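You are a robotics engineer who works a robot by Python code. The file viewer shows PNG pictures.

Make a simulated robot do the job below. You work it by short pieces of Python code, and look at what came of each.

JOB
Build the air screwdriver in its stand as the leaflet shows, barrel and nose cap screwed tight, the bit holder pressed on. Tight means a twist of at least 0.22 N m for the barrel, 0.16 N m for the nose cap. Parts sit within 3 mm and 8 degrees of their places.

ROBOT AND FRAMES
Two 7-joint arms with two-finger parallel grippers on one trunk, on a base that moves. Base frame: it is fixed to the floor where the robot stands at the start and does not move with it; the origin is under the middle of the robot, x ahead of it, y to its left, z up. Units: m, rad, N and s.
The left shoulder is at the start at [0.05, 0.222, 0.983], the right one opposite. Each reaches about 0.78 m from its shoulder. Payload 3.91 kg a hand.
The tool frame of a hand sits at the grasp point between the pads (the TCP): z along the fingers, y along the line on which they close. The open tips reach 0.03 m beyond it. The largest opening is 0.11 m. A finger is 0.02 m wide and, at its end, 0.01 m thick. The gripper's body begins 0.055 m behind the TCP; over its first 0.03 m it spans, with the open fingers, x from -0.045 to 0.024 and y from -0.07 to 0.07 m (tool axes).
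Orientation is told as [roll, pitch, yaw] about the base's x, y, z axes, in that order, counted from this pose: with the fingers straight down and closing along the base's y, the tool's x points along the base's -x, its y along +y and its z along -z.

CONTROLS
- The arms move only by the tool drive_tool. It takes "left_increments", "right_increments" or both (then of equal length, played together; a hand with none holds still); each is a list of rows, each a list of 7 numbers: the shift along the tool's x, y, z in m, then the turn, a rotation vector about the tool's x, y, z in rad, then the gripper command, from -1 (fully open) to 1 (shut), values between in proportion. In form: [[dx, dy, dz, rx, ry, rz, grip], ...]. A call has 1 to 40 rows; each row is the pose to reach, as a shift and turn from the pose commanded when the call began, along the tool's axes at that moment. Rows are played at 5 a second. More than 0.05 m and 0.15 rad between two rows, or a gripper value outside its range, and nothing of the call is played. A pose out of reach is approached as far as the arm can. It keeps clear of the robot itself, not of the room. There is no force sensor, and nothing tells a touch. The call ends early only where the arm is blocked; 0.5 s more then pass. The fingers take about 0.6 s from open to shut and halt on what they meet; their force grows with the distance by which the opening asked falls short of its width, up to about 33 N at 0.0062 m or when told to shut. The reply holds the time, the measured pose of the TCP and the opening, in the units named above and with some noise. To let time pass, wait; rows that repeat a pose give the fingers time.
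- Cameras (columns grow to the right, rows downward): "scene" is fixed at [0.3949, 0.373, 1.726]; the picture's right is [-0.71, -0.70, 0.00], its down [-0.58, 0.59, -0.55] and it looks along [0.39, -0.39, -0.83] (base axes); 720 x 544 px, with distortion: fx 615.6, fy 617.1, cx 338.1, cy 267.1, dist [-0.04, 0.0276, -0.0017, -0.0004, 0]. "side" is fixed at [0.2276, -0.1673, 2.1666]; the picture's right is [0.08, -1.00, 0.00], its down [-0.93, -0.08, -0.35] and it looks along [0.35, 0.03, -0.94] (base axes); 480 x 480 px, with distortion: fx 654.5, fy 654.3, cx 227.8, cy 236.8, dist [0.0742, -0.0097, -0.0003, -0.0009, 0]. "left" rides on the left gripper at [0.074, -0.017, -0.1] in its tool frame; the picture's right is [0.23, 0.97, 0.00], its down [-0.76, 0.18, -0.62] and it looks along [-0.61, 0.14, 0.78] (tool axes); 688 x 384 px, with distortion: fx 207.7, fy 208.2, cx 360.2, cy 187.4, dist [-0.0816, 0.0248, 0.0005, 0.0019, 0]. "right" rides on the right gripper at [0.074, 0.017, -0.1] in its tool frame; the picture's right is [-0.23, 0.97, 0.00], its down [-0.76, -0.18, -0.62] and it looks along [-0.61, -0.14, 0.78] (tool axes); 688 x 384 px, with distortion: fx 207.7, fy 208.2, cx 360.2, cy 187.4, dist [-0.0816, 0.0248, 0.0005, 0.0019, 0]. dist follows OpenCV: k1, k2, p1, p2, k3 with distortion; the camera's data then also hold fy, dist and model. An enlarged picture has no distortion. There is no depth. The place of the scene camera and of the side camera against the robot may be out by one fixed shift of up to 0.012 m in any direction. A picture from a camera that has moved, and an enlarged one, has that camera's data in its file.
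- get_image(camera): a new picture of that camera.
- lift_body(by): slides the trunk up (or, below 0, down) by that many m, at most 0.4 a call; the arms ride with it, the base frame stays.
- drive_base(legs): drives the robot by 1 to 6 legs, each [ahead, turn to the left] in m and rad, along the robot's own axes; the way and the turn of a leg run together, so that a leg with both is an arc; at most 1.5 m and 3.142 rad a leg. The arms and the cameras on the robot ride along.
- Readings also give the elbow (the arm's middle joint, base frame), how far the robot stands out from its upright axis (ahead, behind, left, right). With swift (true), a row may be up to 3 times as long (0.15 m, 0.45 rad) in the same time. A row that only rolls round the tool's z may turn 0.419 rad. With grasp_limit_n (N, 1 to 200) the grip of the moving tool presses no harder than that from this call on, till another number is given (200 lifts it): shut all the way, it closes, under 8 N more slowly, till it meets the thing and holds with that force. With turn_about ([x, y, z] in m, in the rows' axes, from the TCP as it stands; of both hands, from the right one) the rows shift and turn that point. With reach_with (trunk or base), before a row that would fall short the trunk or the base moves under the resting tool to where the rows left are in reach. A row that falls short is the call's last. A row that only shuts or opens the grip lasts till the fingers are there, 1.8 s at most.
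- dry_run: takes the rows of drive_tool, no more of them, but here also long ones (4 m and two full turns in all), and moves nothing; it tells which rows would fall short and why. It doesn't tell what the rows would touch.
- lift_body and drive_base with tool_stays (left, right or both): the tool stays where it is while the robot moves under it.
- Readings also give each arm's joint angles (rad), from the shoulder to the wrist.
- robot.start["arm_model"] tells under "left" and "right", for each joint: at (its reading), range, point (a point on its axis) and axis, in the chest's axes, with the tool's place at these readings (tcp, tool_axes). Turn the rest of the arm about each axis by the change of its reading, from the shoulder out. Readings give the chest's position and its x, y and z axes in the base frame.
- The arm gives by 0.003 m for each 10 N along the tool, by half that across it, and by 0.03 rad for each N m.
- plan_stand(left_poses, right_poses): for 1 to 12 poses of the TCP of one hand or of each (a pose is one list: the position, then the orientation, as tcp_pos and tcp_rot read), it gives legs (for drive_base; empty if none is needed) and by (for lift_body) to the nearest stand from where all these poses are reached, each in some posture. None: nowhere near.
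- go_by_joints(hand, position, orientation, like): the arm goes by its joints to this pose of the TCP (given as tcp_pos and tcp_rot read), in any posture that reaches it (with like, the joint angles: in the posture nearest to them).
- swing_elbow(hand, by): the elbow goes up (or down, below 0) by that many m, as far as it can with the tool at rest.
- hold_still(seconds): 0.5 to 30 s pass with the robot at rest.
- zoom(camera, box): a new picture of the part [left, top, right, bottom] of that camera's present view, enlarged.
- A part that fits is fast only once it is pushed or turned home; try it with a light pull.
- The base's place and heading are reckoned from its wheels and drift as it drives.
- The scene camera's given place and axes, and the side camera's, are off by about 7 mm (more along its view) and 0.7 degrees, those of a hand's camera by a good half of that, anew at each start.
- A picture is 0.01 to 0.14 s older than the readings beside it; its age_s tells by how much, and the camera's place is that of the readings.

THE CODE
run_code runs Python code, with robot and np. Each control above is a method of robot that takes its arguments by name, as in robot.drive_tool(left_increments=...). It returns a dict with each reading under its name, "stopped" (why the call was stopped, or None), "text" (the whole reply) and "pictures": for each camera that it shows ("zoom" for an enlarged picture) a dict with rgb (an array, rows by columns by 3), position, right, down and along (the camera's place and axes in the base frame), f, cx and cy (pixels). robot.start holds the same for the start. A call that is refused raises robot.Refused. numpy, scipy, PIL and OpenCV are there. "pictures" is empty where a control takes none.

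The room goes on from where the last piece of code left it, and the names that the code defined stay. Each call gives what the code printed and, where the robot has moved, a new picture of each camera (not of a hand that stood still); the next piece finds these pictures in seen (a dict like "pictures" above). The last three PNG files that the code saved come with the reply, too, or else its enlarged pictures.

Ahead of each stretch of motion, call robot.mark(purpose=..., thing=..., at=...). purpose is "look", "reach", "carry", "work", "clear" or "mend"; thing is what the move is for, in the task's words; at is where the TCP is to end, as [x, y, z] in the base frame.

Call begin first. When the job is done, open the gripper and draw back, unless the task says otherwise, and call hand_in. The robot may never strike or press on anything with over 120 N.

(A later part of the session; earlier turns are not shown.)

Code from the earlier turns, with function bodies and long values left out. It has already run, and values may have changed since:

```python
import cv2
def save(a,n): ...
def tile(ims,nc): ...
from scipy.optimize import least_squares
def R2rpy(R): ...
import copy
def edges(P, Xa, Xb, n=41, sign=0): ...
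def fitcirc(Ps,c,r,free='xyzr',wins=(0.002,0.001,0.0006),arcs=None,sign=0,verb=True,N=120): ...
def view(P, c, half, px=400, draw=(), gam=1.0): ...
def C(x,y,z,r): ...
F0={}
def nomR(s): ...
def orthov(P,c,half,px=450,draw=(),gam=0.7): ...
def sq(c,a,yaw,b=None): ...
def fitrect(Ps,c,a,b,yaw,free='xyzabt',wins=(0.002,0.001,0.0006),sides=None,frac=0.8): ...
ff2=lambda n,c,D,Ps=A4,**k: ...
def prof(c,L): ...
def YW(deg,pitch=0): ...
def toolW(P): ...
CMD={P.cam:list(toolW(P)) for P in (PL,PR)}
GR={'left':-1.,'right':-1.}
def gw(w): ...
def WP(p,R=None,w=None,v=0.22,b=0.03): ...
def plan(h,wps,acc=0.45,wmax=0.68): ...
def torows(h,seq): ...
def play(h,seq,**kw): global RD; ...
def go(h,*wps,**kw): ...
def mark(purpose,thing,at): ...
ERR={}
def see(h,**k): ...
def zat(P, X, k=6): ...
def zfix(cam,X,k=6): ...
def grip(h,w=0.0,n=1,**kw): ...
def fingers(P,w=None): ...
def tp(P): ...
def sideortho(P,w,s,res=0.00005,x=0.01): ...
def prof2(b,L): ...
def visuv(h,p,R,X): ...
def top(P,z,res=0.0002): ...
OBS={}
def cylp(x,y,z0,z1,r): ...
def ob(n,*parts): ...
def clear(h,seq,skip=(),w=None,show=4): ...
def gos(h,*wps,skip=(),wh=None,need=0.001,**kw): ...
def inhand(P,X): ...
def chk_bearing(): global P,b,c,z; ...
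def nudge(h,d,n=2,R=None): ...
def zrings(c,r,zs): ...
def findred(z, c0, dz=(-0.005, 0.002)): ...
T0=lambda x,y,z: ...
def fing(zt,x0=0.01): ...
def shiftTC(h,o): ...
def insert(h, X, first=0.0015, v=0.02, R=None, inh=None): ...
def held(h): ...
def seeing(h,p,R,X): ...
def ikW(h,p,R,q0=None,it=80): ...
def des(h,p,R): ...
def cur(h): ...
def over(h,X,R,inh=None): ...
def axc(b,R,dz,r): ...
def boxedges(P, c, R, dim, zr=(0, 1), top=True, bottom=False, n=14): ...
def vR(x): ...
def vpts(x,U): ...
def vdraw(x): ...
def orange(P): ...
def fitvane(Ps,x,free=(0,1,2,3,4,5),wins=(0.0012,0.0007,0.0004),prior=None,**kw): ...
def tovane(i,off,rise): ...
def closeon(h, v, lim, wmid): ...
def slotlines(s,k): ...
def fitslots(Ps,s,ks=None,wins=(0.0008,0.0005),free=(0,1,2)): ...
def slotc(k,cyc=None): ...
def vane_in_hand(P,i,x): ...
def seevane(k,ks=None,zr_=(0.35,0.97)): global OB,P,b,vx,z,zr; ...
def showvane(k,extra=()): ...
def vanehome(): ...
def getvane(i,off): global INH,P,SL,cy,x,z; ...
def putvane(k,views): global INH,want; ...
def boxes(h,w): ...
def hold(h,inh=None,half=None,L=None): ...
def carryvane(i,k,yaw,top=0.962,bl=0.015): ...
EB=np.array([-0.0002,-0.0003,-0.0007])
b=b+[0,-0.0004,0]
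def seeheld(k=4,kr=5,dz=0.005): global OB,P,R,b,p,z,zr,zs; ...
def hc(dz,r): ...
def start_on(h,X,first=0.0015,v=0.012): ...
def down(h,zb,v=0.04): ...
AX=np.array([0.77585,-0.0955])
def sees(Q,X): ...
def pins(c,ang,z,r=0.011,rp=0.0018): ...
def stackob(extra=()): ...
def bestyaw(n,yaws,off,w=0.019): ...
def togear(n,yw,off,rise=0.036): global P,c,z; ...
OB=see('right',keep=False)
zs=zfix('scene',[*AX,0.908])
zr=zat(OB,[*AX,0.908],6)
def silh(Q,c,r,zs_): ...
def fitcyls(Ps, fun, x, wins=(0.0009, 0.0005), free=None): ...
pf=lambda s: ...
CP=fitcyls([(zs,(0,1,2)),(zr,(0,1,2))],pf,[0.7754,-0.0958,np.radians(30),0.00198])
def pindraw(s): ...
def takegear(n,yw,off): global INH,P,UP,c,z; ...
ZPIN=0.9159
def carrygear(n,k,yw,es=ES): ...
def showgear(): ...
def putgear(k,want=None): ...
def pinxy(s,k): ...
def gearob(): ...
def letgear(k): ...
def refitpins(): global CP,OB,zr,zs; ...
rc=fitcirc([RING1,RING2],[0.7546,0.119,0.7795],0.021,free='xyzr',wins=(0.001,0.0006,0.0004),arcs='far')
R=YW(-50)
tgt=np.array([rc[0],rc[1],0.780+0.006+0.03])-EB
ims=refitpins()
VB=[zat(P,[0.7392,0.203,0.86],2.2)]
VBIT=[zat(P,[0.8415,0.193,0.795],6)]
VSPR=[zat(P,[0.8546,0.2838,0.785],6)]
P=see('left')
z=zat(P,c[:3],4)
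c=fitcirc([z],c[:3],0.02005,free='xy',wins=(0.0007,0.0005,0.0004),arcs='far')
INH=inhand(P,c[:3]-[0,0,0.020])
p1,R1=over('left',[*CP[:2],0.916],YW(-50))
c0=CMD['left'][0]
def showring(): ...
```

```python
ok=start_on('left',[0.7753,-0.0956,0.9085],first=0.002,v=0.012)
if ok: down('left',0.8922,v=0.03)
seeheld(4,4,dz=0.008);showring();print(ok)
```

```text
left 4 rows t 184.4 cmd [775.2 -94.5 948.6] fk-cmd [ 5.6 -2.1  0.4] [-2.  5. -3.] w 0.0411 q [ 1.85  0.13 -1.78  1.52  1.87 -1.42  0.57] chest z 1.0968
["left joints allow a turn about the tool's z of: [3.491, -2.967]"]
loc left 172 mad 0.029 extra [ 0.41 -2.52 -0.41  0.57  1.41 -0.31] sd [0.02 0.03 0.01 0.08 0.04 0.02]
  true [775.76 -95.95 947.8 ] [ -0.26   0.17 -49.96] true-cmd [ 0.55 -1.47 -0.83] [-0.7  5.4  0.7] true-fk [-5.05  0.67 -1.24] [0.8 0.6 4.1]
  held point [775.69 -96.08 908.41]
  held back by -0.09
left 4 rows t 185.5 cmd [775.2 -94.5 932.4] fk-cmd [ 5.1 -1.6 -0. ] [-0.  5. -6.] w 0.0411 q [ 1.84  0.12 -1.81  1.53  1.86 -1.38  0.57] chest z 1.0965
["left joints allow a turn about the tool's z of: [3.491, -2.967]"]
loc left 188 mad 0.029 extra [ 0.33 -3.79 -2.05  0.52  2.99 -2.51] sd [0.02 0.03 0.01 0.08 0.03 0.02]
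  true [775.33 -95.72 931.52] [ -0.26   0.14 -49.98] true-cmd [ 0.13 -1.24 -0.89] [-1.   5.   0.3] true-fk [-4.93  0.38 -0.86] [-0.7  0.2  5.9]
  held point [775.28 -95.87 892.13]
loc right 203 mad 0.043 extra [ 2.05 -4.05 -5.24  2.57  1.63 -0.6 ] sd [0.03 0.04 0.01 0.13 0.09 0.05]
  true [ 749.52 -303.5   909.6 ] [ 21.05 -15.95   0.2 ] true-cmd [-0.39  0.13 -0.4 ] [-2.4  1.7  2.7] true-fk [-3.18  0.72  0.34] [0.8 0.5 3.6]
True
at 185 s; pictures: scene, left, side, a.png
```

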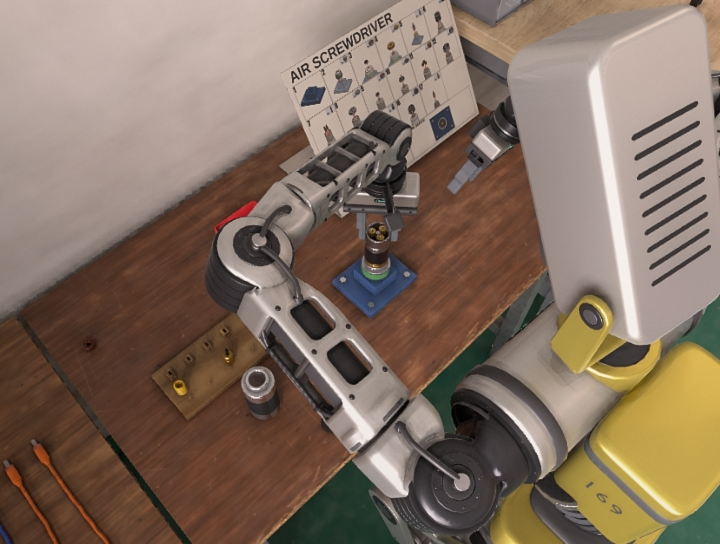

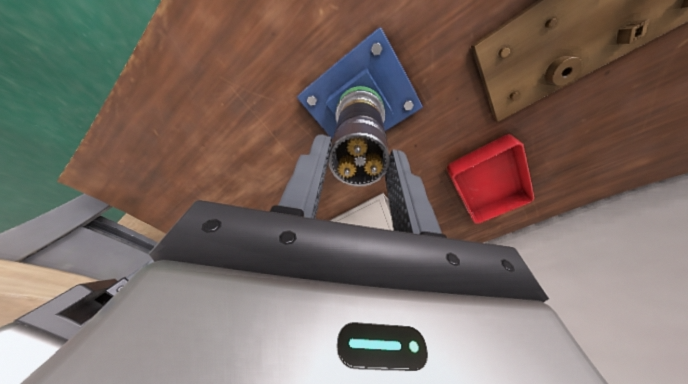

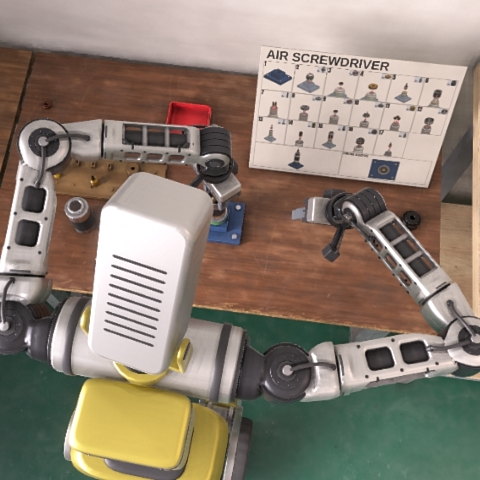

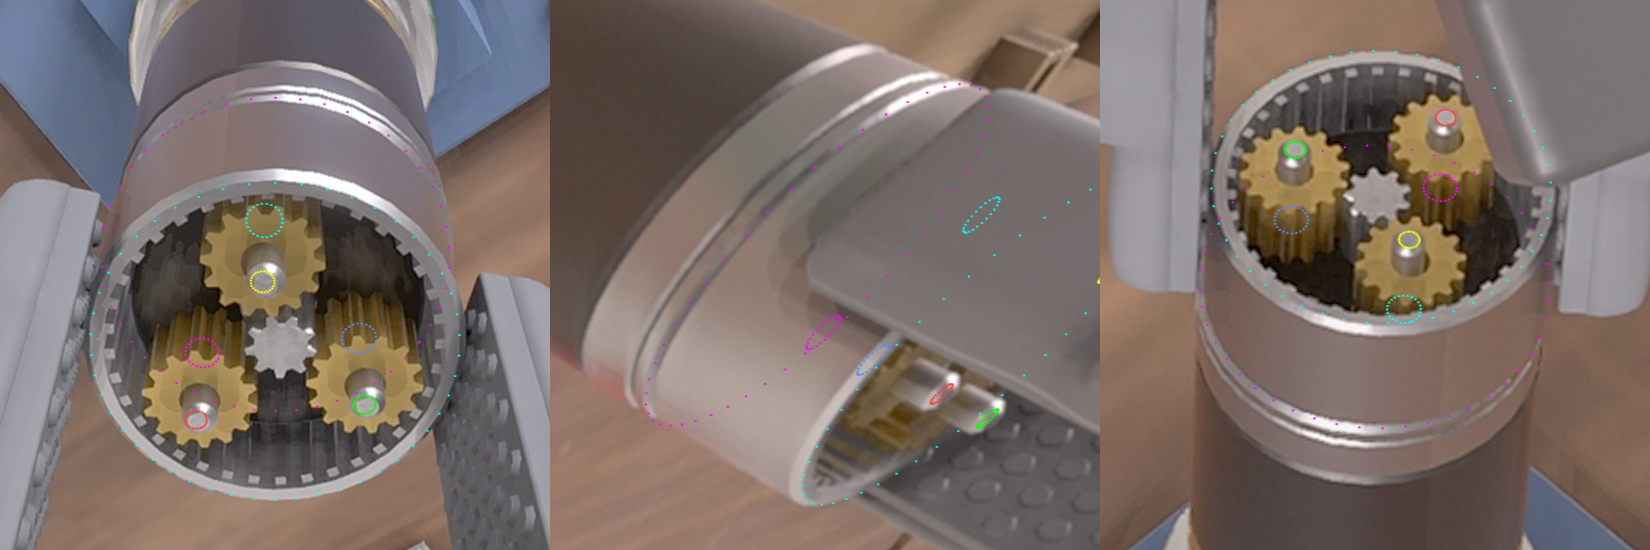

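```python
def layers(extra=()):
    Zs_=zfix('scene',[*AX,0.87]);Zr=zat(OB,[*AX,0.865],2.6);out={}
    for n,r,z0,z1 in [('collar',.025,.806,.824),('thread',.021,.828,.834),('brass',.021,.838,.844),('cyl_lo',.021,.848,.862),('cyl_hi',.021,.866,.880),('front',.021,.884,.890),('ring',.021,.894,.901)]+list(extra):
        print(n,end='');out[n]=(fitcyls([(Zs_,(0,)),(Zr,(0,))],lambda s:[(s[:2],s[2],z0,z1)],[*AX,r],wins=(0.0012,0.0007)),z0,z1)
    dr=[C(s[0],s[1],(z0+z1)/2,s[2]) for s,z0,z1 in out.values()]
    return out,[view(Q,[*AX,0.87],0.065,750,dr,0.6) for Q in (Zs_,Zr)]
LY,ims=layers();save(tile(ims,2),'a.png')
```

```text
collar  cyl [774.89 -94.78  25.09] mad 0.29 55
thread  cyl [775.01 -95.23  20.62] mad 0.157 53
brass  cyl [775.32 -95.46  20.76] mad 0.113 55
cyl_lo  cyl [775.22 -95.42  20.65] mad 0.111 55
cyl_hi  cyl [775.43 -95.15  20.48] mad 0.079 52
front  cyl [775.4  -94.81  20.69] mad 0.24 56
ring  cyl [774.81 -95.01  21.36] mad 0.095 45
at 185 s; pictures: a.png
```

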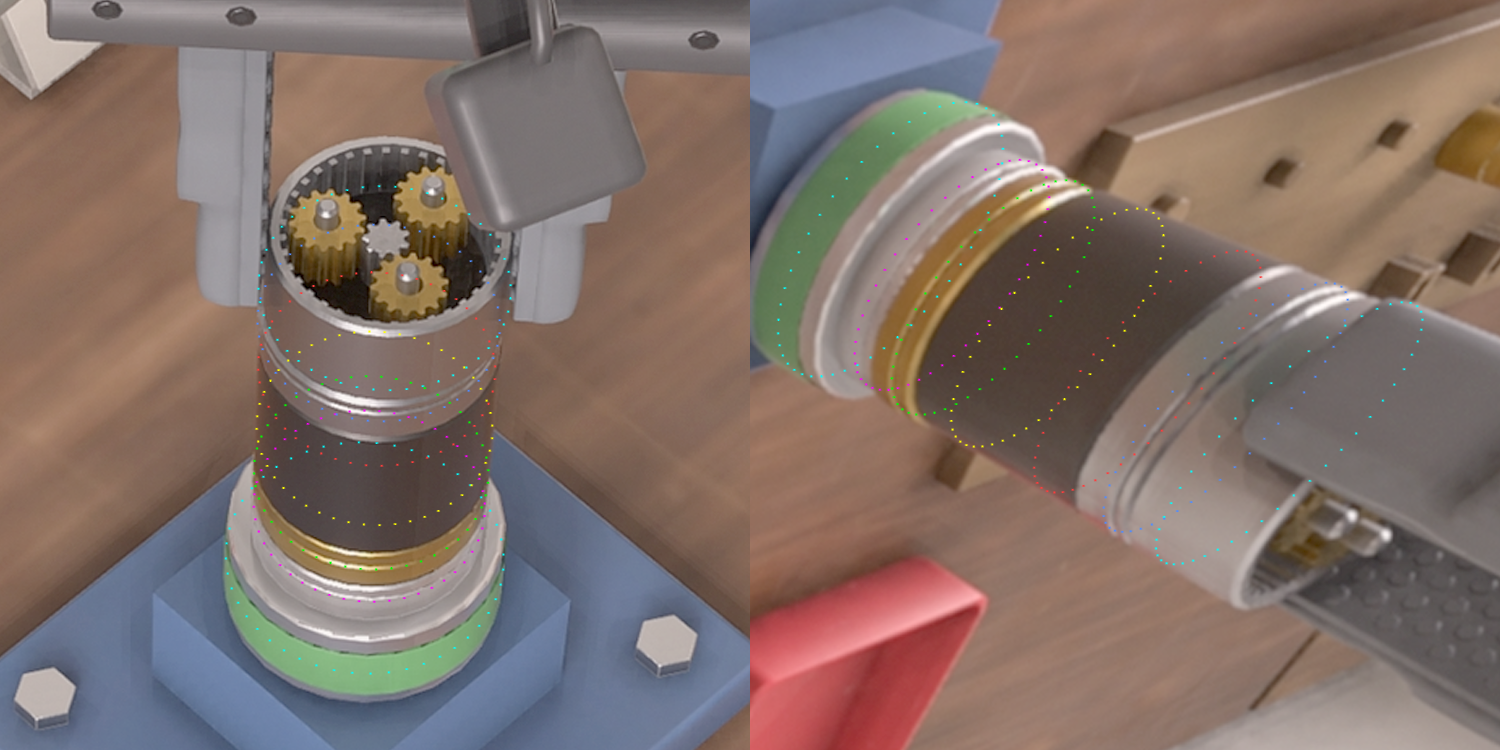

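```python
AX=np.array([0.7753,-0.0954])
stackob([(775.3,-95.7,892,912,21.2)]+[(*(pinxy(CP,k)*1000),902,916,2) for k in range(3)])
sp=F0['spindle'][:2]
print([ (j.get('range')) for j in robot.start['arm_model']['left']['joints']] if 'joints' in robot.start['arm_model']['left'] else robot.start['arm_model']['left'].keys())
sv=copy.deepcopy(CMD['left']),GR['left']
for yw in (-50,-30,-15,0):
  for zt in (0.788,):
    R=YW(yw);p=np.array([*sp,zt+0.03]);CMD['left']=[p+[0,0,0.02],R];GR['left']=gw(0.03)
    print(yw,end='');clear('left',[(p,R,gw(0.03))],skip=['spindle'],show=3)
    for dz in (0,0.04,0.08): print('     ',dz,np.round(ikW('left',p+[0,0,dz],R)[0],2))
CMD['left'],GR['left']=sv
```

```text
dict_keys(['at', 'range', 'point', 'axis', 'slides', 'tcp', 'tool_axes'])
-50  clearance [('barrel', 14.5, 'body', 0), ('pegs', 138.6, 'body', 0), ('leaflet', 384.1, 'body', 0)]
      0 [ 1.43  1.06 -1.83  2.46  1.22 -1.39  0.68]
      0.04 [ 1.6   1.07 -1.83  2.51  1.39 -1.42  0.68]
      0.08 [ 1.77  1.08 -1.81  2.51  1.57 -1.46  0.66]
-30  clearance [('barrel', 8.8, 'body', 0), ('pegs', 148.2, 'body', 0), ('leaflet', 369.5, 'body', 0)]
      0 [ 1.43  1.06 -1.84  2.46  1.22 -1.39  1.02]
      0.04 [ 1.6   1.07 -1.83  2.51  1.39 -1.42  1.02]
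      0.08 [ 1.77  1.08 -1.82  2.51  1.57 -1.45  1.01]
-15  clearance [('barrel', 11.2, 'body', 0), ('pegs', 156.8, 'body', 0), ('leaflet', 356.5, 'body', 0)]
      0 [ 1.43  1.06 -1.84  2.46  1.22 -1.39  1.29]
      0.04 [ 1.6   1.07 -1.84  2.51  1.39 -1.42  1.29]
      0.08 [ 1.77  1.08 -1.82  2.51  1.57 -1.45  1.27]
0  clearance [('barrel', 24.8, 'body', 0), ('pegs', 164.1, 'body', 0), ('leaflet', 349.2, 'body', 0)]
      0 [ 1.43  1.06 -1.84  2.46  1.22 -1.38  1.55]
      0.04 [ 1.6   1.07 -1.84  2.51  1.39 -1.42  1.55]
      0.08 [ 1.78  1.08 -1.83  2.51  1.57 -1.45  1.54]
at 185 s; pictures: none, as the robot has not moved
```

```python
print(robot.start['arm_model']['left']['range'])
def dry(h,seq):
    r=robot.dry_run(**{h+'_increments':torows(h,seq)});print(r['text'][:900])
sv=copy.deepcopy(CMD['left']),GR['left'];GR['left']=gw(0.05)
R=YW(0);c0=CMD['left'][0];tgt=np.array([sp[0],sp[1],0.797+0.03])-EB
wsp=[WP([c0[0],c0[1],0.964],v=0.18,b=0.012),WP([tgt[0]+0.045,tgt[1]-0.012,0.905],R,0.032,b=0.06),WP(tgt,v=0.15)]
seq=plan('left',wsp);clear('left',seq);dry('left',seq)
CMD['left'],GR['left']=sv
```

```text
[[-1.15192, 2.96706], [-0.40143, 2.56563], [-2.56563, 2.56563], [0.03491, 2.51327], [-2.86234, 2.86234], [-2.00713, 2.00713], [-3.00197, 3.00197]]
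  clearance [('stack', 3.1, 'tip', 0), ('spindle', 8.2, 'tip', 10), ('barrel', 29.6, 'body', 11), ('pegs', 145.1, 'tip', 5)]
every row is in reach
at 185 s; pictures: scene, side
```

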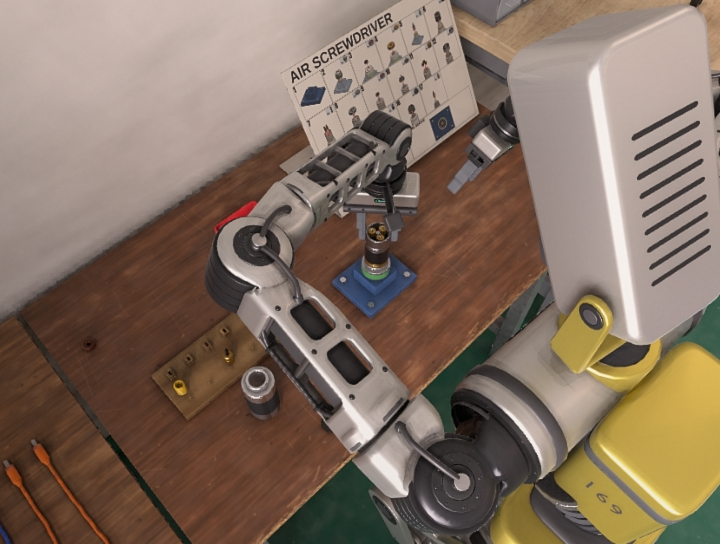

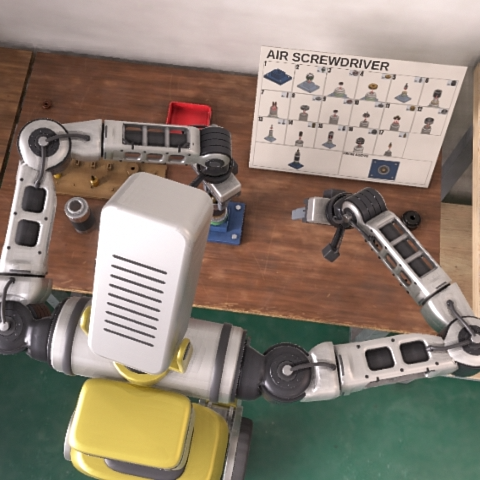

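```python
mark('clear','ring gear',[*CMD['left'][0][:2],0.964]);grip('left',0.050)
mark('reach','spindle',tgt-[0,0,0.012])
gos('left',*wsp,need=0.002)
P=see('left');z=zat(P,[*sp,0.785],3)
c=fitcirc([z],[*sp,0.7643],0.0169,free='xy',wins=(0.001,0.0006,0.0004),arcs='near')
ims=refitpins()
save(tile([view(z,[*sp,0.785],0.035,600,[C(*c),C(c[0],c[1],0.82,0.005)]+fingers(P),0.6)]+[cv2.resize(i,(600,600)) for i in ims],3),'a.png')
```

```text
left 1 rows t 186.1 cmd [775.2 -94.5 932.4] fk-cmd [ 5.1 -1.6 -0. ] [-0.  5. -6.] w 0.0504 q [ 1.84  0.12 -1.81  1.53  1.86 -1.38  0.57] chest z 1.0965
["left joints allow a turn about the tool's z of: [3.491, -2.967]"]
  clearance [('stack', 3.1, 'tip', 0), ('spindle', 8.2, 'tip', 10), ('barrel', 29.6, 'body', 11), ('pegs', 145.1, 'tip', 5)]
left 12 rows t 189.1 cmd [645.8 148.6 827.7] fk-cmd [ 5.4 -0.7  0.5] [-0.  1. -2.] w 0.0318 q [ 1.76  1.   -2.16  2.47  1.3  -1.23  1.59] chest z 1.0972
["left joints allow a turn about the tool's z of: [4.712, -1.396]"]
loc left 191 mad 0.063 extra [ 3.83 -5.06 -2.83  0.12  2.09 -1.73] sd [0.04 0.05 0.02 0.23 0.13 0.06]
  true [645.33 147.19 827.72] [0.03 0.04 0.16] true-cmd [-0.44 -1.43  0.02] [0.6 0.8 2.7] true-fk [-5.8  -0.76 -0.46] [ 0.9 -0.1  5. ]
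  c [645.81 148.27 764.3 ] D 33.8 mad 0.081 110
loc right 204 mad 0.039 extra [ 2.05 -4.13 -5.16  2.64  1.65 -0.56] sd [0.03 0.03 0.01 0.11 0.08 0.04]
  true [ 749.44 -303.43  909.82] [ 21.06 -15.96   0.2 ] true-cmd [-0.47  0.21 -0.18] [-2.3  1.4  2.9] true-fk [-3.55  0.61 -0.85] [0.3 3.  3.3]
  cyl [775.05 -95.66 504.17   2.05] mad 0.084 131
28.886986846491556
at 189 s; pictures: scene, left, side, a.png
```

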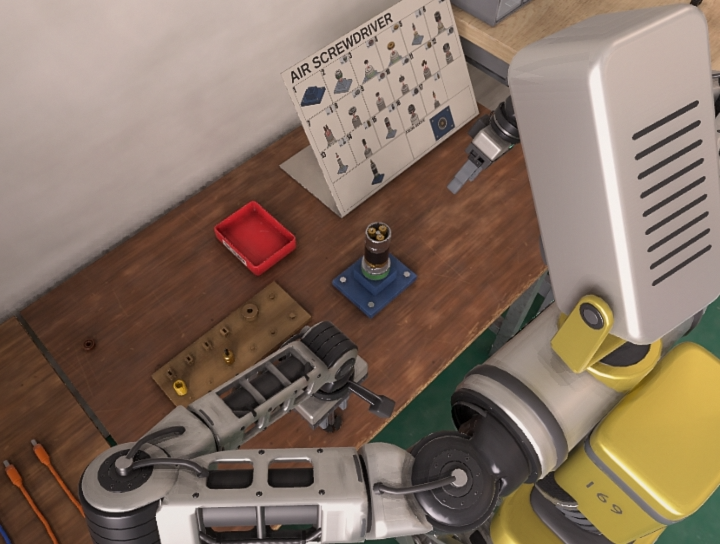

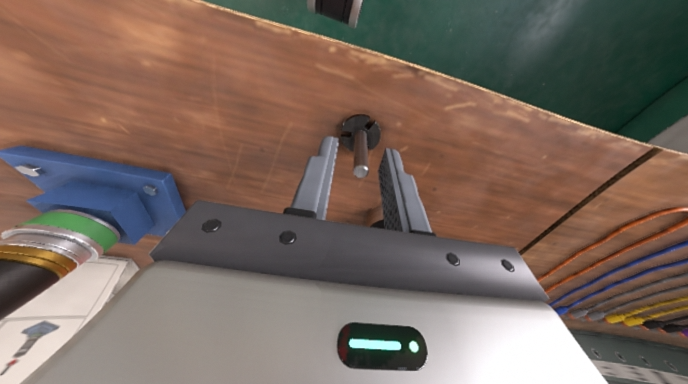

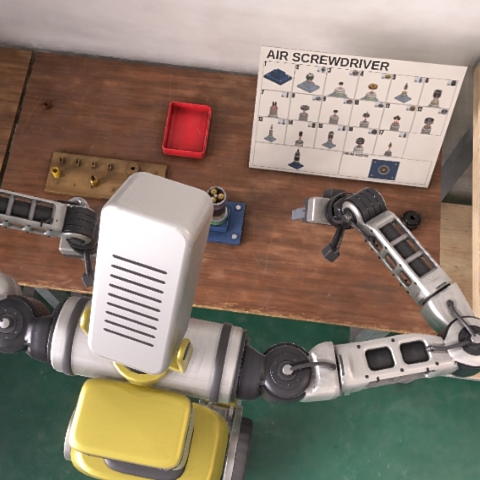

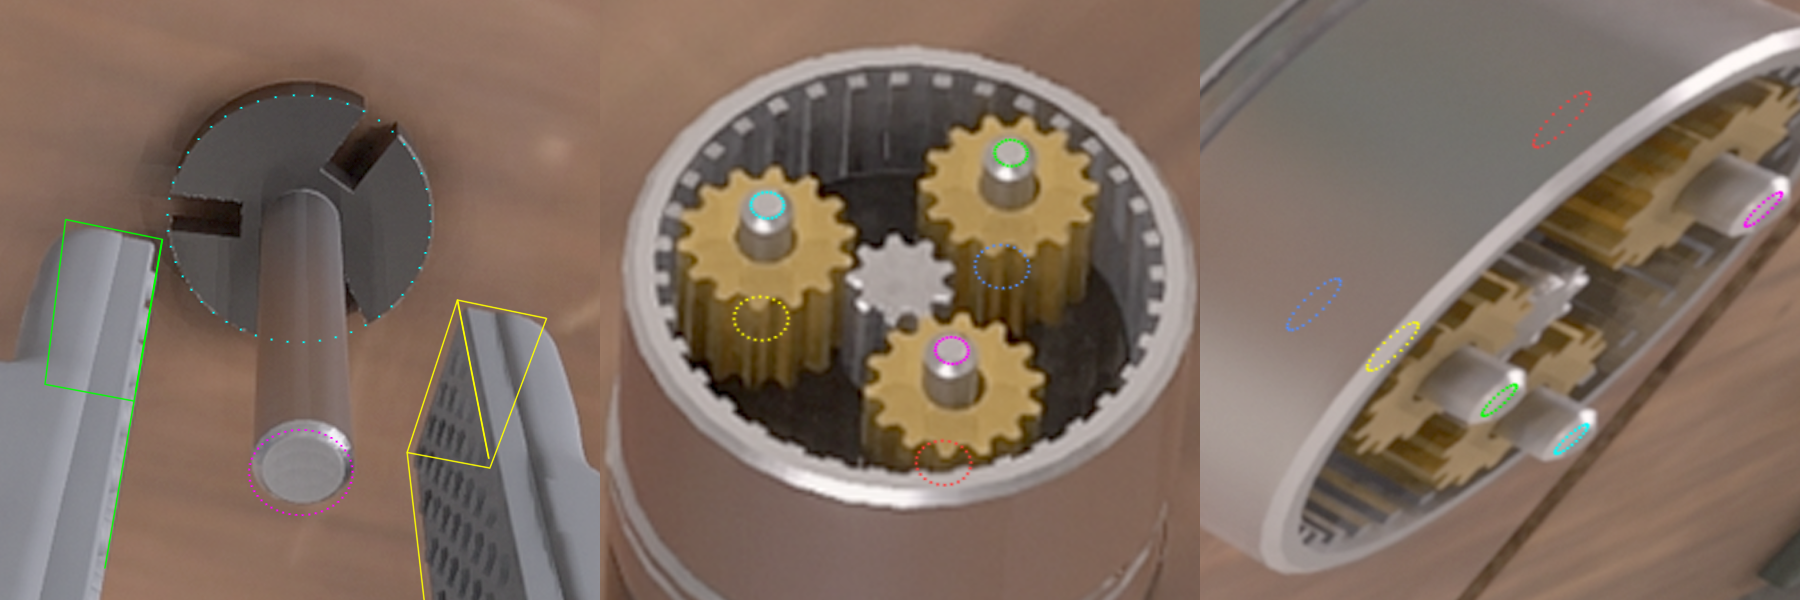

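```python
z6=zat(P,[*sp,0.765],6);z7=zat(P,[*sp,0.818],6)
cb=fitcirc([z6],[*c[:2],0.760],0.017,free='xy',wins=(0.0008,0.0005),arcs=(160,250))
for zz in (0.764,0.7645,0.765):
    ct=fitcirc([z6],[*c[:2],zz],0.017,free='xyr',wins=(0.0006,0.0004),arcs=(50,140,168,260,288,340))
print(fitcyls([(z,(0,))],lambda s:[(s[:2],s[2],0.775,0.812)],[*c[:2],0.005],free=(1,2)))
def slot3(s,k,zz):
    a=s[2]+k*2*np.pi/3;u=np.array([np.cos(a),np.sin(a),0]);n=np.array([-u[1],u[0],0]);o=np.r_[s[:2],zz]
    return np.array([o+u*0.0168+n*s[3],o+u*s[4]+n*s[3],o+u*s[4]-n*s[3],o+u*0.0168-n*s[3]])
S3=np.array([*c[:2],np.radians(34),0.0024,0.0075])
im=orthov(z6,[*c[:2],0.7643],0.02,800,[C(*c)]+[slot3(S3,k,0.7643) for k in range(3)],0.45)
st=fitcirc([z7],[*c[:2],0.8195],0.004,free='zr',wins=(0.0008,0.0005))
save(np.hstack([im,view(z7,st[:3],0.012,800,[C(*st)],0.7)]),'a.png')
```

```text
c [645.61 148.48 760.  ] D 34.0 mad 0.03 105
  c [645.94 148.43 764.  ] D 33.89 mad 0.039 119
  c [645.73 148.38 764.5 ] D 33.79 mad 0.037 119
  c [645.51 148.33 765.  ] D 33.69 mad 0.034 120
  cyl [645.81 148.54   4.98] mad 0.074 28
[0.6458 0.1485 0.005 ]
  c [645.81 148.27 819.5 ] D 7.76 mad 0.094 113
at 189 s; pictures: a.png
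```

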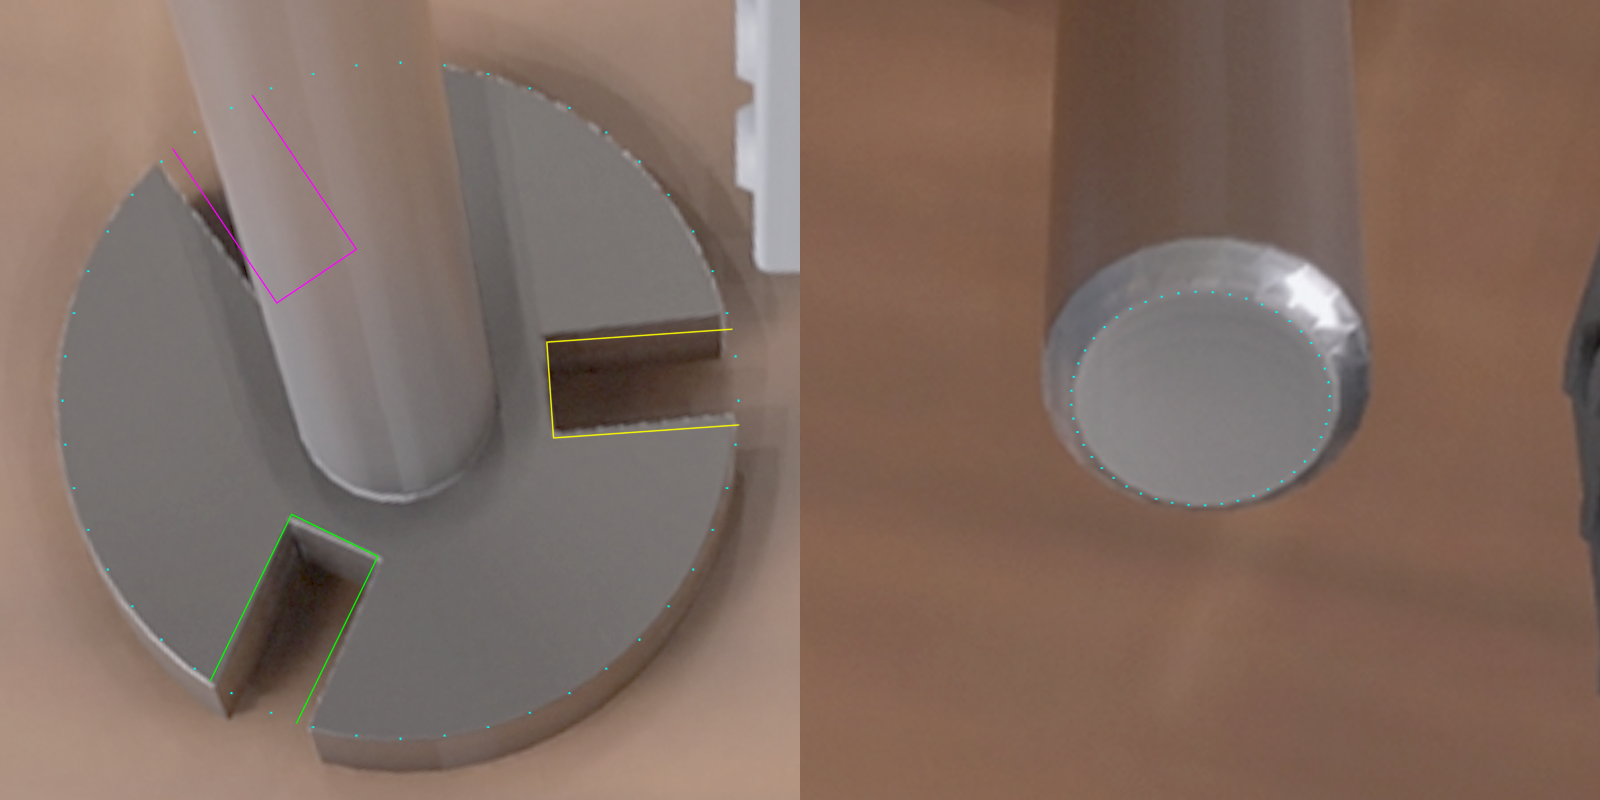

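```python
def fitslot3(Q,s,zz,ks=(1,2),wins=(0.0009,0.0005),free=(2,3)):
    s=np.array(s,float);free=list(free)
    for w in wins:
        E=[]
        for k in ks:
            L=slot3(s,k,zz)
            for j in (0,2):
                X=L[j]+(L[j+1]-L[j])*np.linspace(0.12,0.88,16)[:,None];n=np.cross([0,0,1],L[j+1]-L[j]);n/=np.linalg.norm(n)
                uv,g=edges(Q,X-n*w,X+n*w);E.append((k,j,uv[g>0.02]))
        def res(v):
            y=s.copy();y[free]=v;r=[]
            for k,j,uv in E:
                L=slot3(y,k,zz);n=np.cross([0,0,1],L[j+1]-L[j]);n/=np.linalg.norm(n);r.append((Q.onz(uv,zz)-L[j])@n*1000)
            return np.concatenate(r)
        o=least_squares(res,s[free],loss='cauchy',f_scale=w*1000/5,x_scale=0.001);s[free]=o.x
    print('  slot3',(s*1000).round(2),np.degrees(s[2]).round(2),'mad',np.median(abs(o.fun)).round(3),len(o.fun));return s
S3=fitslot3(z6,[0.64560,0.14838,np.radians(36),0.0024,0.0075],0.7648)
R=YW(0);p1,R1=des('left',np.array([*S3[:2],0.786+0.03]),R)
gos('left',WP(p1,R1,v=0.07),skip=['spindle'],need=0.003)
grip('left',0,grasp_limit_n=20)
P=see('left');z6=zat(P,[*sp,0.765],6);z7=zat(P,[*sp,0.818],6)
ct=fitcirc([z6],[*S3[:2],0.7648],0.01687,free='xy',wins=(0.001,0.0006,0.0004),arcs=(168,260))
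S3=fitslot3(z6,[*ct[:2],S3[2],S3[3],0.0075],0.7648,free=(2,))
st=fitcirc([z7],[*ct[:2],0.8198],0.0039,free='xy',wins=(0.0008,0.0005))
INH=inhand(P,[*ct[:2],0.760]);TOPH=inhand(P,st[:3]);UP=(TOPH-INH)/np.linalg.norm(TOPH-INH);print(UP)
im=orthov(z6,[*ct[:2],0.7648],0.02,700,[C(*ct)]+[slot3(S3,k,0.7648) for k in range(3)],0.45)
save(np.hstack([im,view(z7,st[:3],0.012,700,[C(*st)],0.7)]),'a.png')
```

```text
slot3 [645.6  148.38 630.01   2.46   7.5 ] 36.1 mad 0.042 64
  clearance [('barrel', 23.7, 'body', 1), ('pegs', 162.7, 'body', 1), ('leaflet', 349.3, 'body', 1)]
left 2 rows t 189.8 cmd [646.  149.8 816. ] fk-cmd [ 5.6 -1.1 -0.3] [ 0.  3. -2.] w 0.0318 q [ 1.73  0.99 -2.17  2.45  1.25 -1.21  1.6 ] chest z 1.0973
["left joints allow a turn about the tool's z of: [4.712, -1.396]"]
left 1 rows t 191.0 cmd [646.  149.8 816. ] fk-cmd [ 5.9 -1.6 -0.2] [-2.  1. -2.] w 0.0093 q [ 1.73  0.99 -2.17  2.45  1.25 -1.21  1.6 ] chest z 1.0973
["left joints allow a turn about the tool's z of: [4.712, -1.396]"]
loc left 182 mad 0.054 extra [ 2.55 -3.2  -4.1  -1.84  2.05 -0.53] sd [0.03 0.05 0.01 0.25 0.12 0.05]
  true [646.06 147.69 815.3 ] [-0.02  0.1   0.16] true-cmd [ 0.02 -2.12 -0.67] [-0.3  1.7  2.7] true-fk [-5.91 -0.51 -0.43] [1.4 0.6 5.2]
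  c [645.47 147.77 764.8 ] D 33.74 mad 0.03 114
  slot3 [645.47 147.77 633.2    2.46   7.5 ] 36.28 mad 0.073 63
  c [645.45 147.73 819.8 ] D 7.8 mad 0.054 114
  in hand [ 0.5   0.1  55.31]
  in hand [ 0.62  0.04 -4.49]
[ 0.0021 -0.0011 -1.    ]
at 191 s; pictures: scene, left, side, a.png
```

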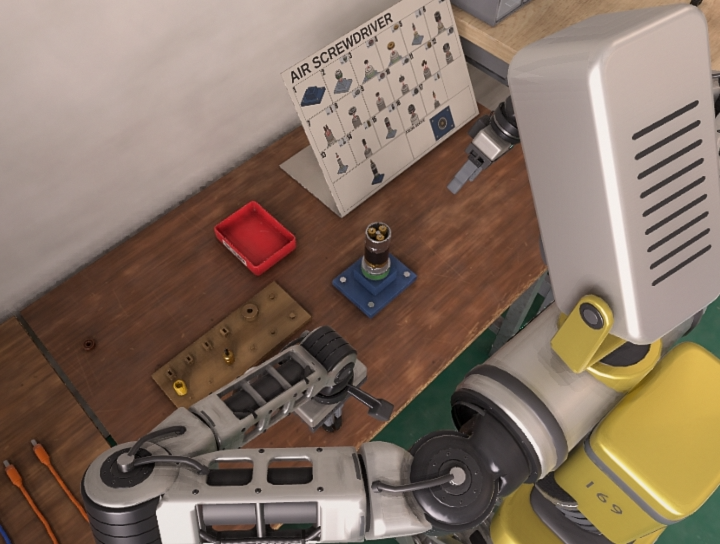

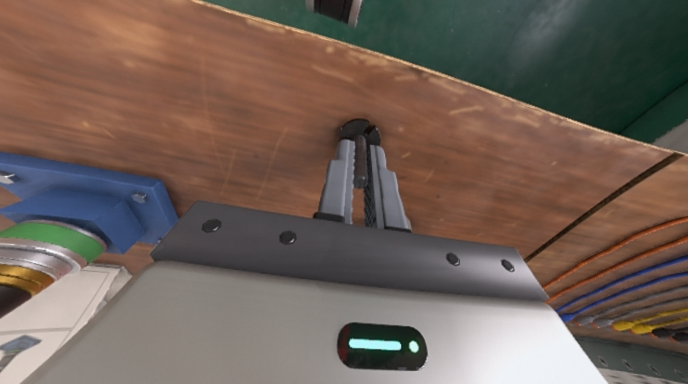

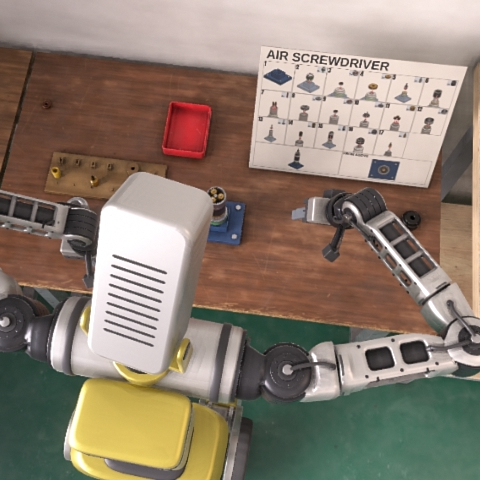

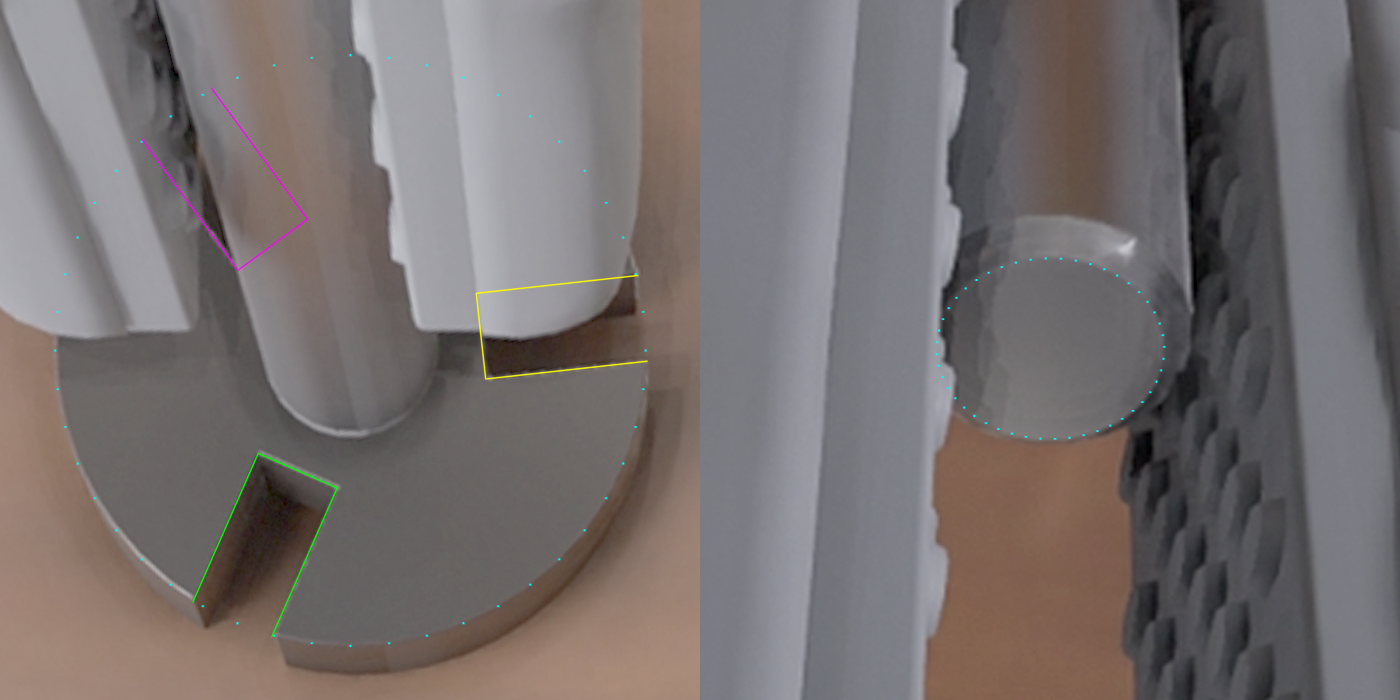

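```python
SREL=np.degrees(S3[2]-R2rpy(toolW(P)[1])[2]);yw=np.degrees(CP[2])-SREL-0.1;print(SREL,yw)
ERR['left']=(np.array([0.0002,-0.0012,-0.0008]),np.array([-0.001,0.003,0.001]))
p1,R1=over('left',[*CP[:2],ZPIN+0.003],YW(yw));c0=CMD['left'][0]
mark('carry','spindle',p1-[0,0,0.007]);OBS.pop('spindle',None);hold('left',INH,(0.017,0.017),0.005)
w_=[WP(c0+[0.003,-0.004,0.03],v=0.2,b=0.02),WP([0.735,0.0,0.995],R1,b=0.05),WP(p1+[0,0,0.016],b=0.014),WP(p1,v=0.07)]
dry('left',plan('left',w_))
gos('left',*w_,wh=0.01,need=0.001);hold('left')
seeheld(5,5,dz=0.0)
def spdraw():
    s=np.array([*(b+R@UP*0.0048)[:2],R2rpy(R)[2]+np.radians(SREL),0.00245,0.0075]);return [hc(0.0048,0.0169),hc(0,0.017)]+pindraw(CP)[:3]+[slot3(s,k,b[2]+0.0048) for k in range(3)]
def showsp(): save(tile([view(Q,b,0.027,600,spdraw(),0.55) for Q in(z,zr,zs)],3),'a.png')
showsp()
```

```text
36.12213427757941 -7.335147431087856
every row is in reach
  clearance [('stack', 3.7, 'held', 11), ('barrel', 24.3, 'body', 0), ('pegs', 143.8, 'held', 4), ('bit', 157.2, 'body', 0)]
left 12 rows t 193.7 cmd [775.5 -94.6 975. ] fk-cmd [ 5.2 -2.5 -0.1] [ 2.  0. -1.] w 0.0093 q [ 1.91  0.12 -1.76  1.51  1.92 -1.45  1.3 ] chest z 1.0972
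["left joints allow a turn about the tool's z of: [4.363, -2.094]"]
loc left 154 mad 0.027 extra [ 3.61 -4.33 -3.42  1.41  0.33 -0.24] sd [0.02 0.03 0.01 0.09 0.04 0.03]
  true [775.44 -96.87 974.43] [ 0.03  0.05 -7.1 ] true-cmd [-0.06 -2.3  -0.57] [0.6 0.8 4.1] true-fk [-5.21  0.2  -0.48] [-1.6  0.3  5.5]
  held point [774.92 -96.67 919.12]
loc right 204 mad 0.041 extra [ 2.19 -4.07 -5.31  2.58  1.66 -0.68] sd [0.03 0.04 0.01 0.13 0.09 0.05]
  true [ 749.56 -303.37  909.68] [ 21.05 -15.95   0.2 ] true-cmd [-0.35  0.27 -0.32] [-2.6  1.7  2.8] true-fk [-3.31  0.74 -0.18] [0.4 1.  3.2]
at 194 s; pictures: scene, left, side, a.png
```

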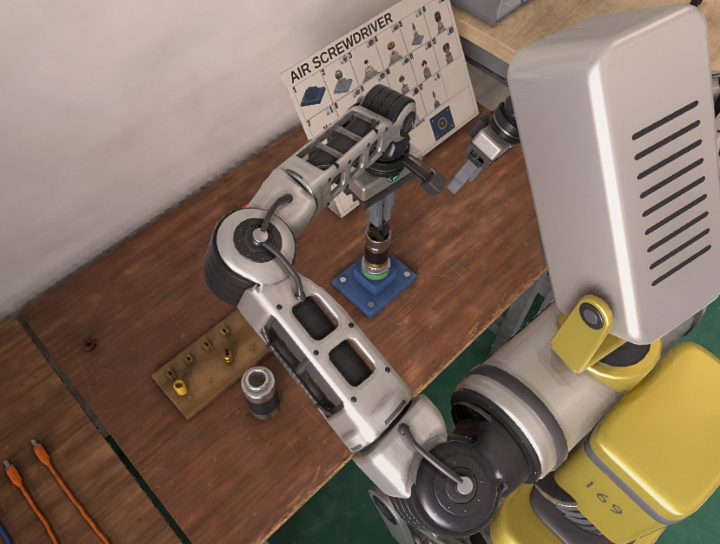

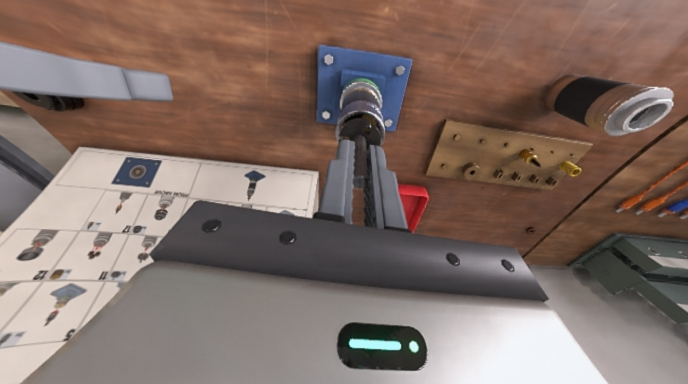

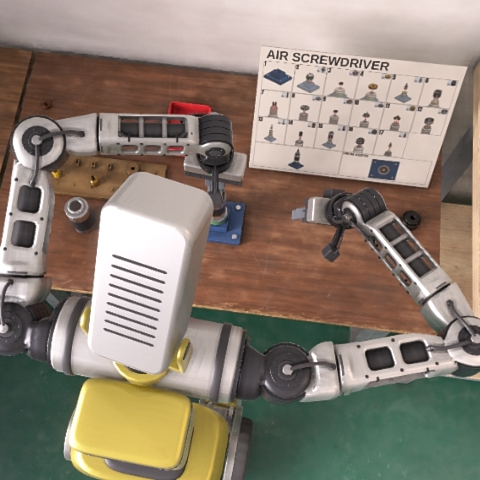

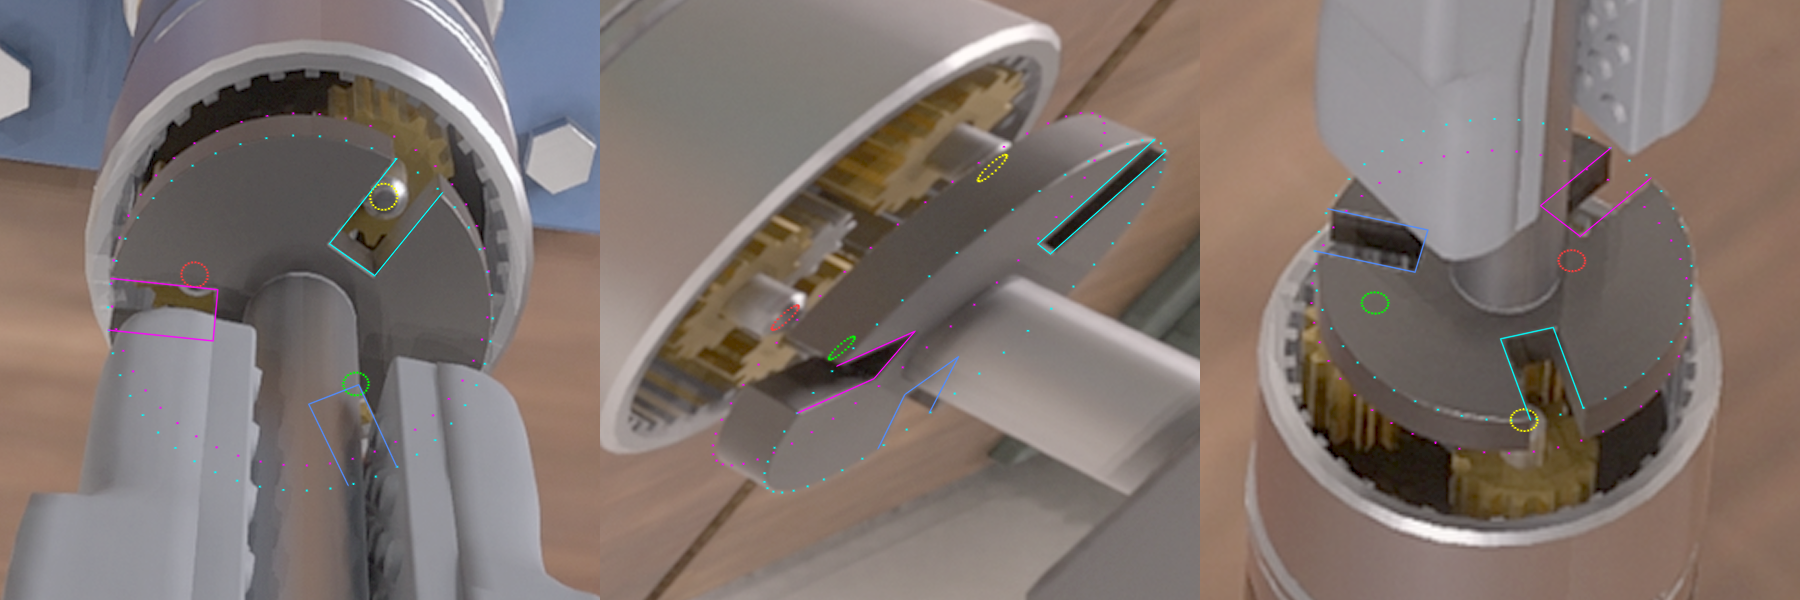

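```python
VB.append(zat(P,[0.7392,0.203,0.83],3));VBIT.append(zat(P,[0.8415,0.193,0.795],6));VSPR.append(zat(P,[0.8546,0.2838,0.785],6))
ok=start_on('left',[CP[0]+0.0001,CP[1],0.9122],first=0.001,v=0.010)
seeheld(5,5,dz=0.003);showsp()
```

```text
left 4 rows t 194.8 cmd [775.7 -93.6 968.1] fk-cmd [ 4.7 -1.9 -0.8] [ 2.  1. -1.] w 0.0093 q [ 1.9   0.13 -1.77  1.52  1.91 -1.44  1.31] chest z 1.0972
["left joints allow a turn about the tool's z of: [4.363, -2.094]"]
loc left 166 mad 0.028 extra [ 3.3  -4.38 -1.7   0.39  0.58 -0.82] sd [0.02 0.03 0.01 0.09 0.04 0.03]
  true [775.98 -95.21 967.27] [-0.06 -0.07 -7.07] true-cmd [ 0.25 -1.66 -0.81] [-1.2 -1.   4.7] true-fk [-4.48  0.29 -0.02] [-2.7 -1.8  5.3]
  held point [775.56 -95.12 911.97]
  held back by -0.23
loc left 166 mad 0.026 extra [ 3.28 -4.36 -1.69  0.43  0.61 -0.8 ] sd [0.02 0.03 0.01 0.08 0.04 0.03]
  true [775.99 -95.23 967.28] [-0.06 -0.06 -7.07] true-cmd [ 0.26 -1.67 -0.8 ] [-1.2 -1.   4.7] true-fk [-4.47  0.27 -0.01] [-2.7 -1.8  5.3]
  held point [775.57 -95.13 911.97]
loc right 205 mad 0.04 extra [ 2.09 -4.03 -5.33  2.72  1.49 -0.6 ] sd [0.03 0.04 0.01 0.12 0.09 0.05]
  true [ 749.45 -303.51  909.66] [ 21.05 -15.93   0.18] true-cmd [-0.46  0.12 -0.34] [-2.5  1.9  2.5] true-fk [-3.24  0.5  -0.25] [0.5 1.3 2.9]
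at 195 s; pictures: scene, left, side, a.png
```

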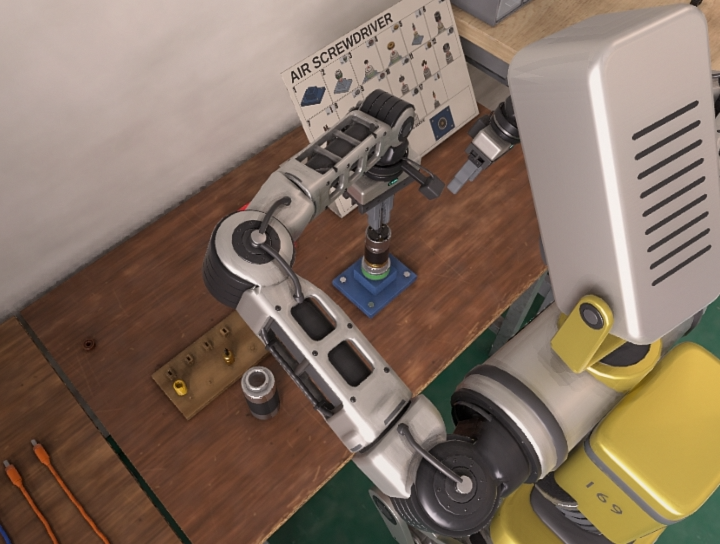

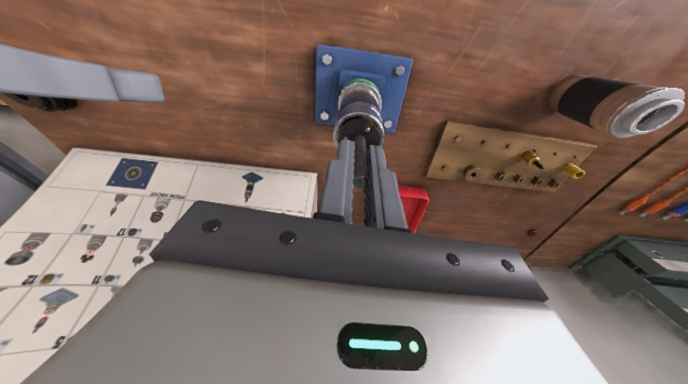

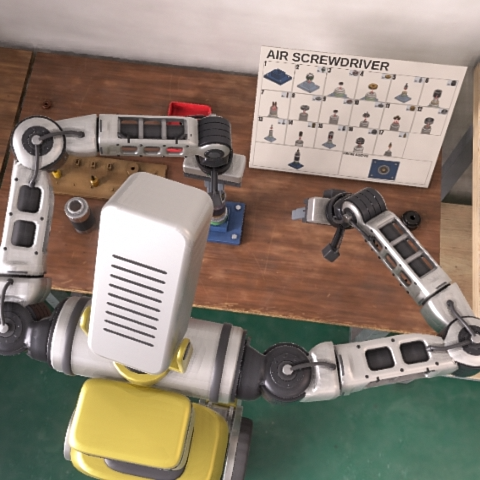

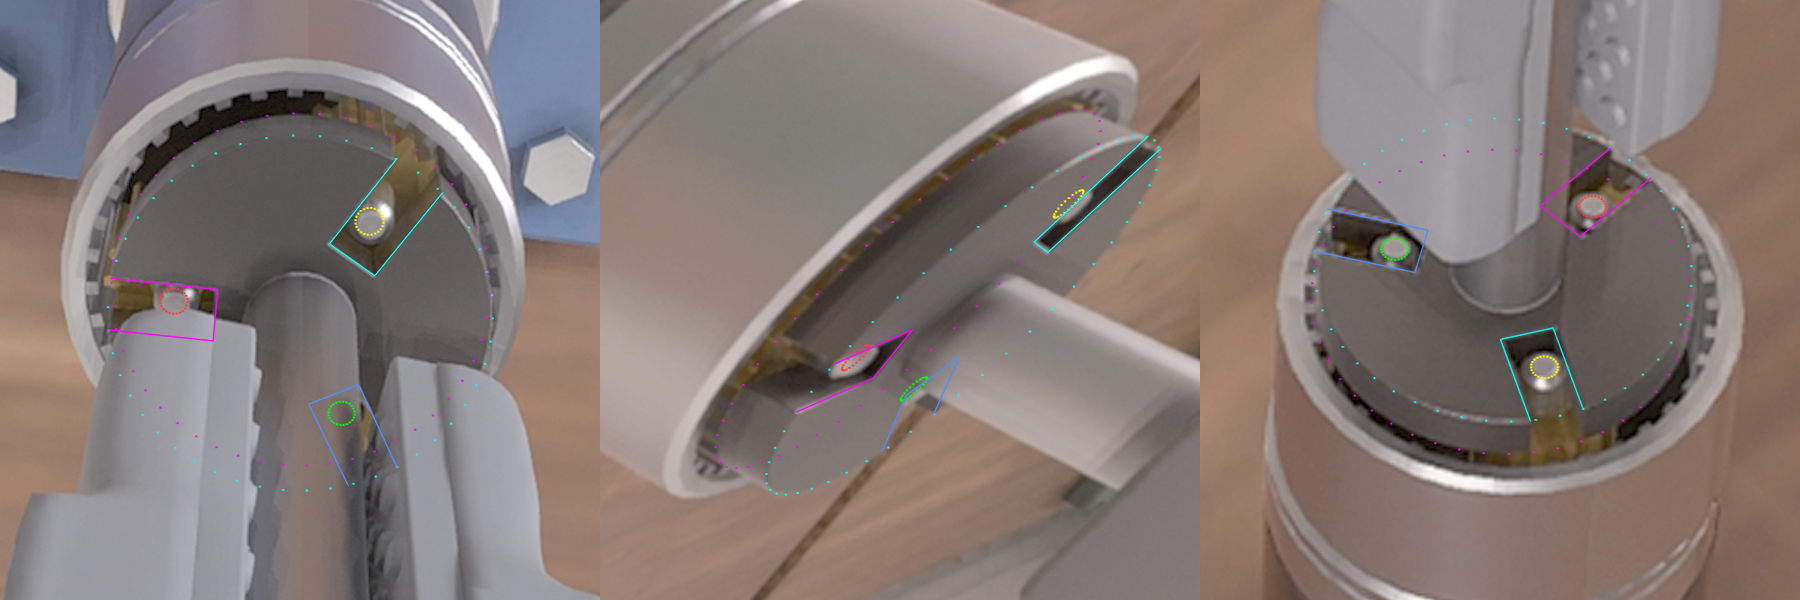

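```python
s0=np.array([0.8546,0.2838,0.785]);VSPR+= [zfix('scene',s0),zfix('side',s0),zat(OB,s0,6)]
b0=np.array([0.8415,0.193,0.795]);VBIT+=[zfix('scene',b0),zfix('side',b0),zat(OB,b0,6)]
d=[C(0.8546,0.2838,0.77,0.0085),C(0.8546,0.2838,0.797,0.0085)]
e=[C(0.8415,0.193,0.77,0.009),C(0.8415,0.193,0.796,0.009),C(0.8415,0.193,0.817,0.001)]
save(tile([view(Q,s0,0.028,420,d,0.7) for Q in VSPR[1:]]+[view(Q,b0,0.035,420,e,0.7) for Q in VBIT[2:]],4),'a.png')
```

```text
at 195 s; pictures: a.png
```

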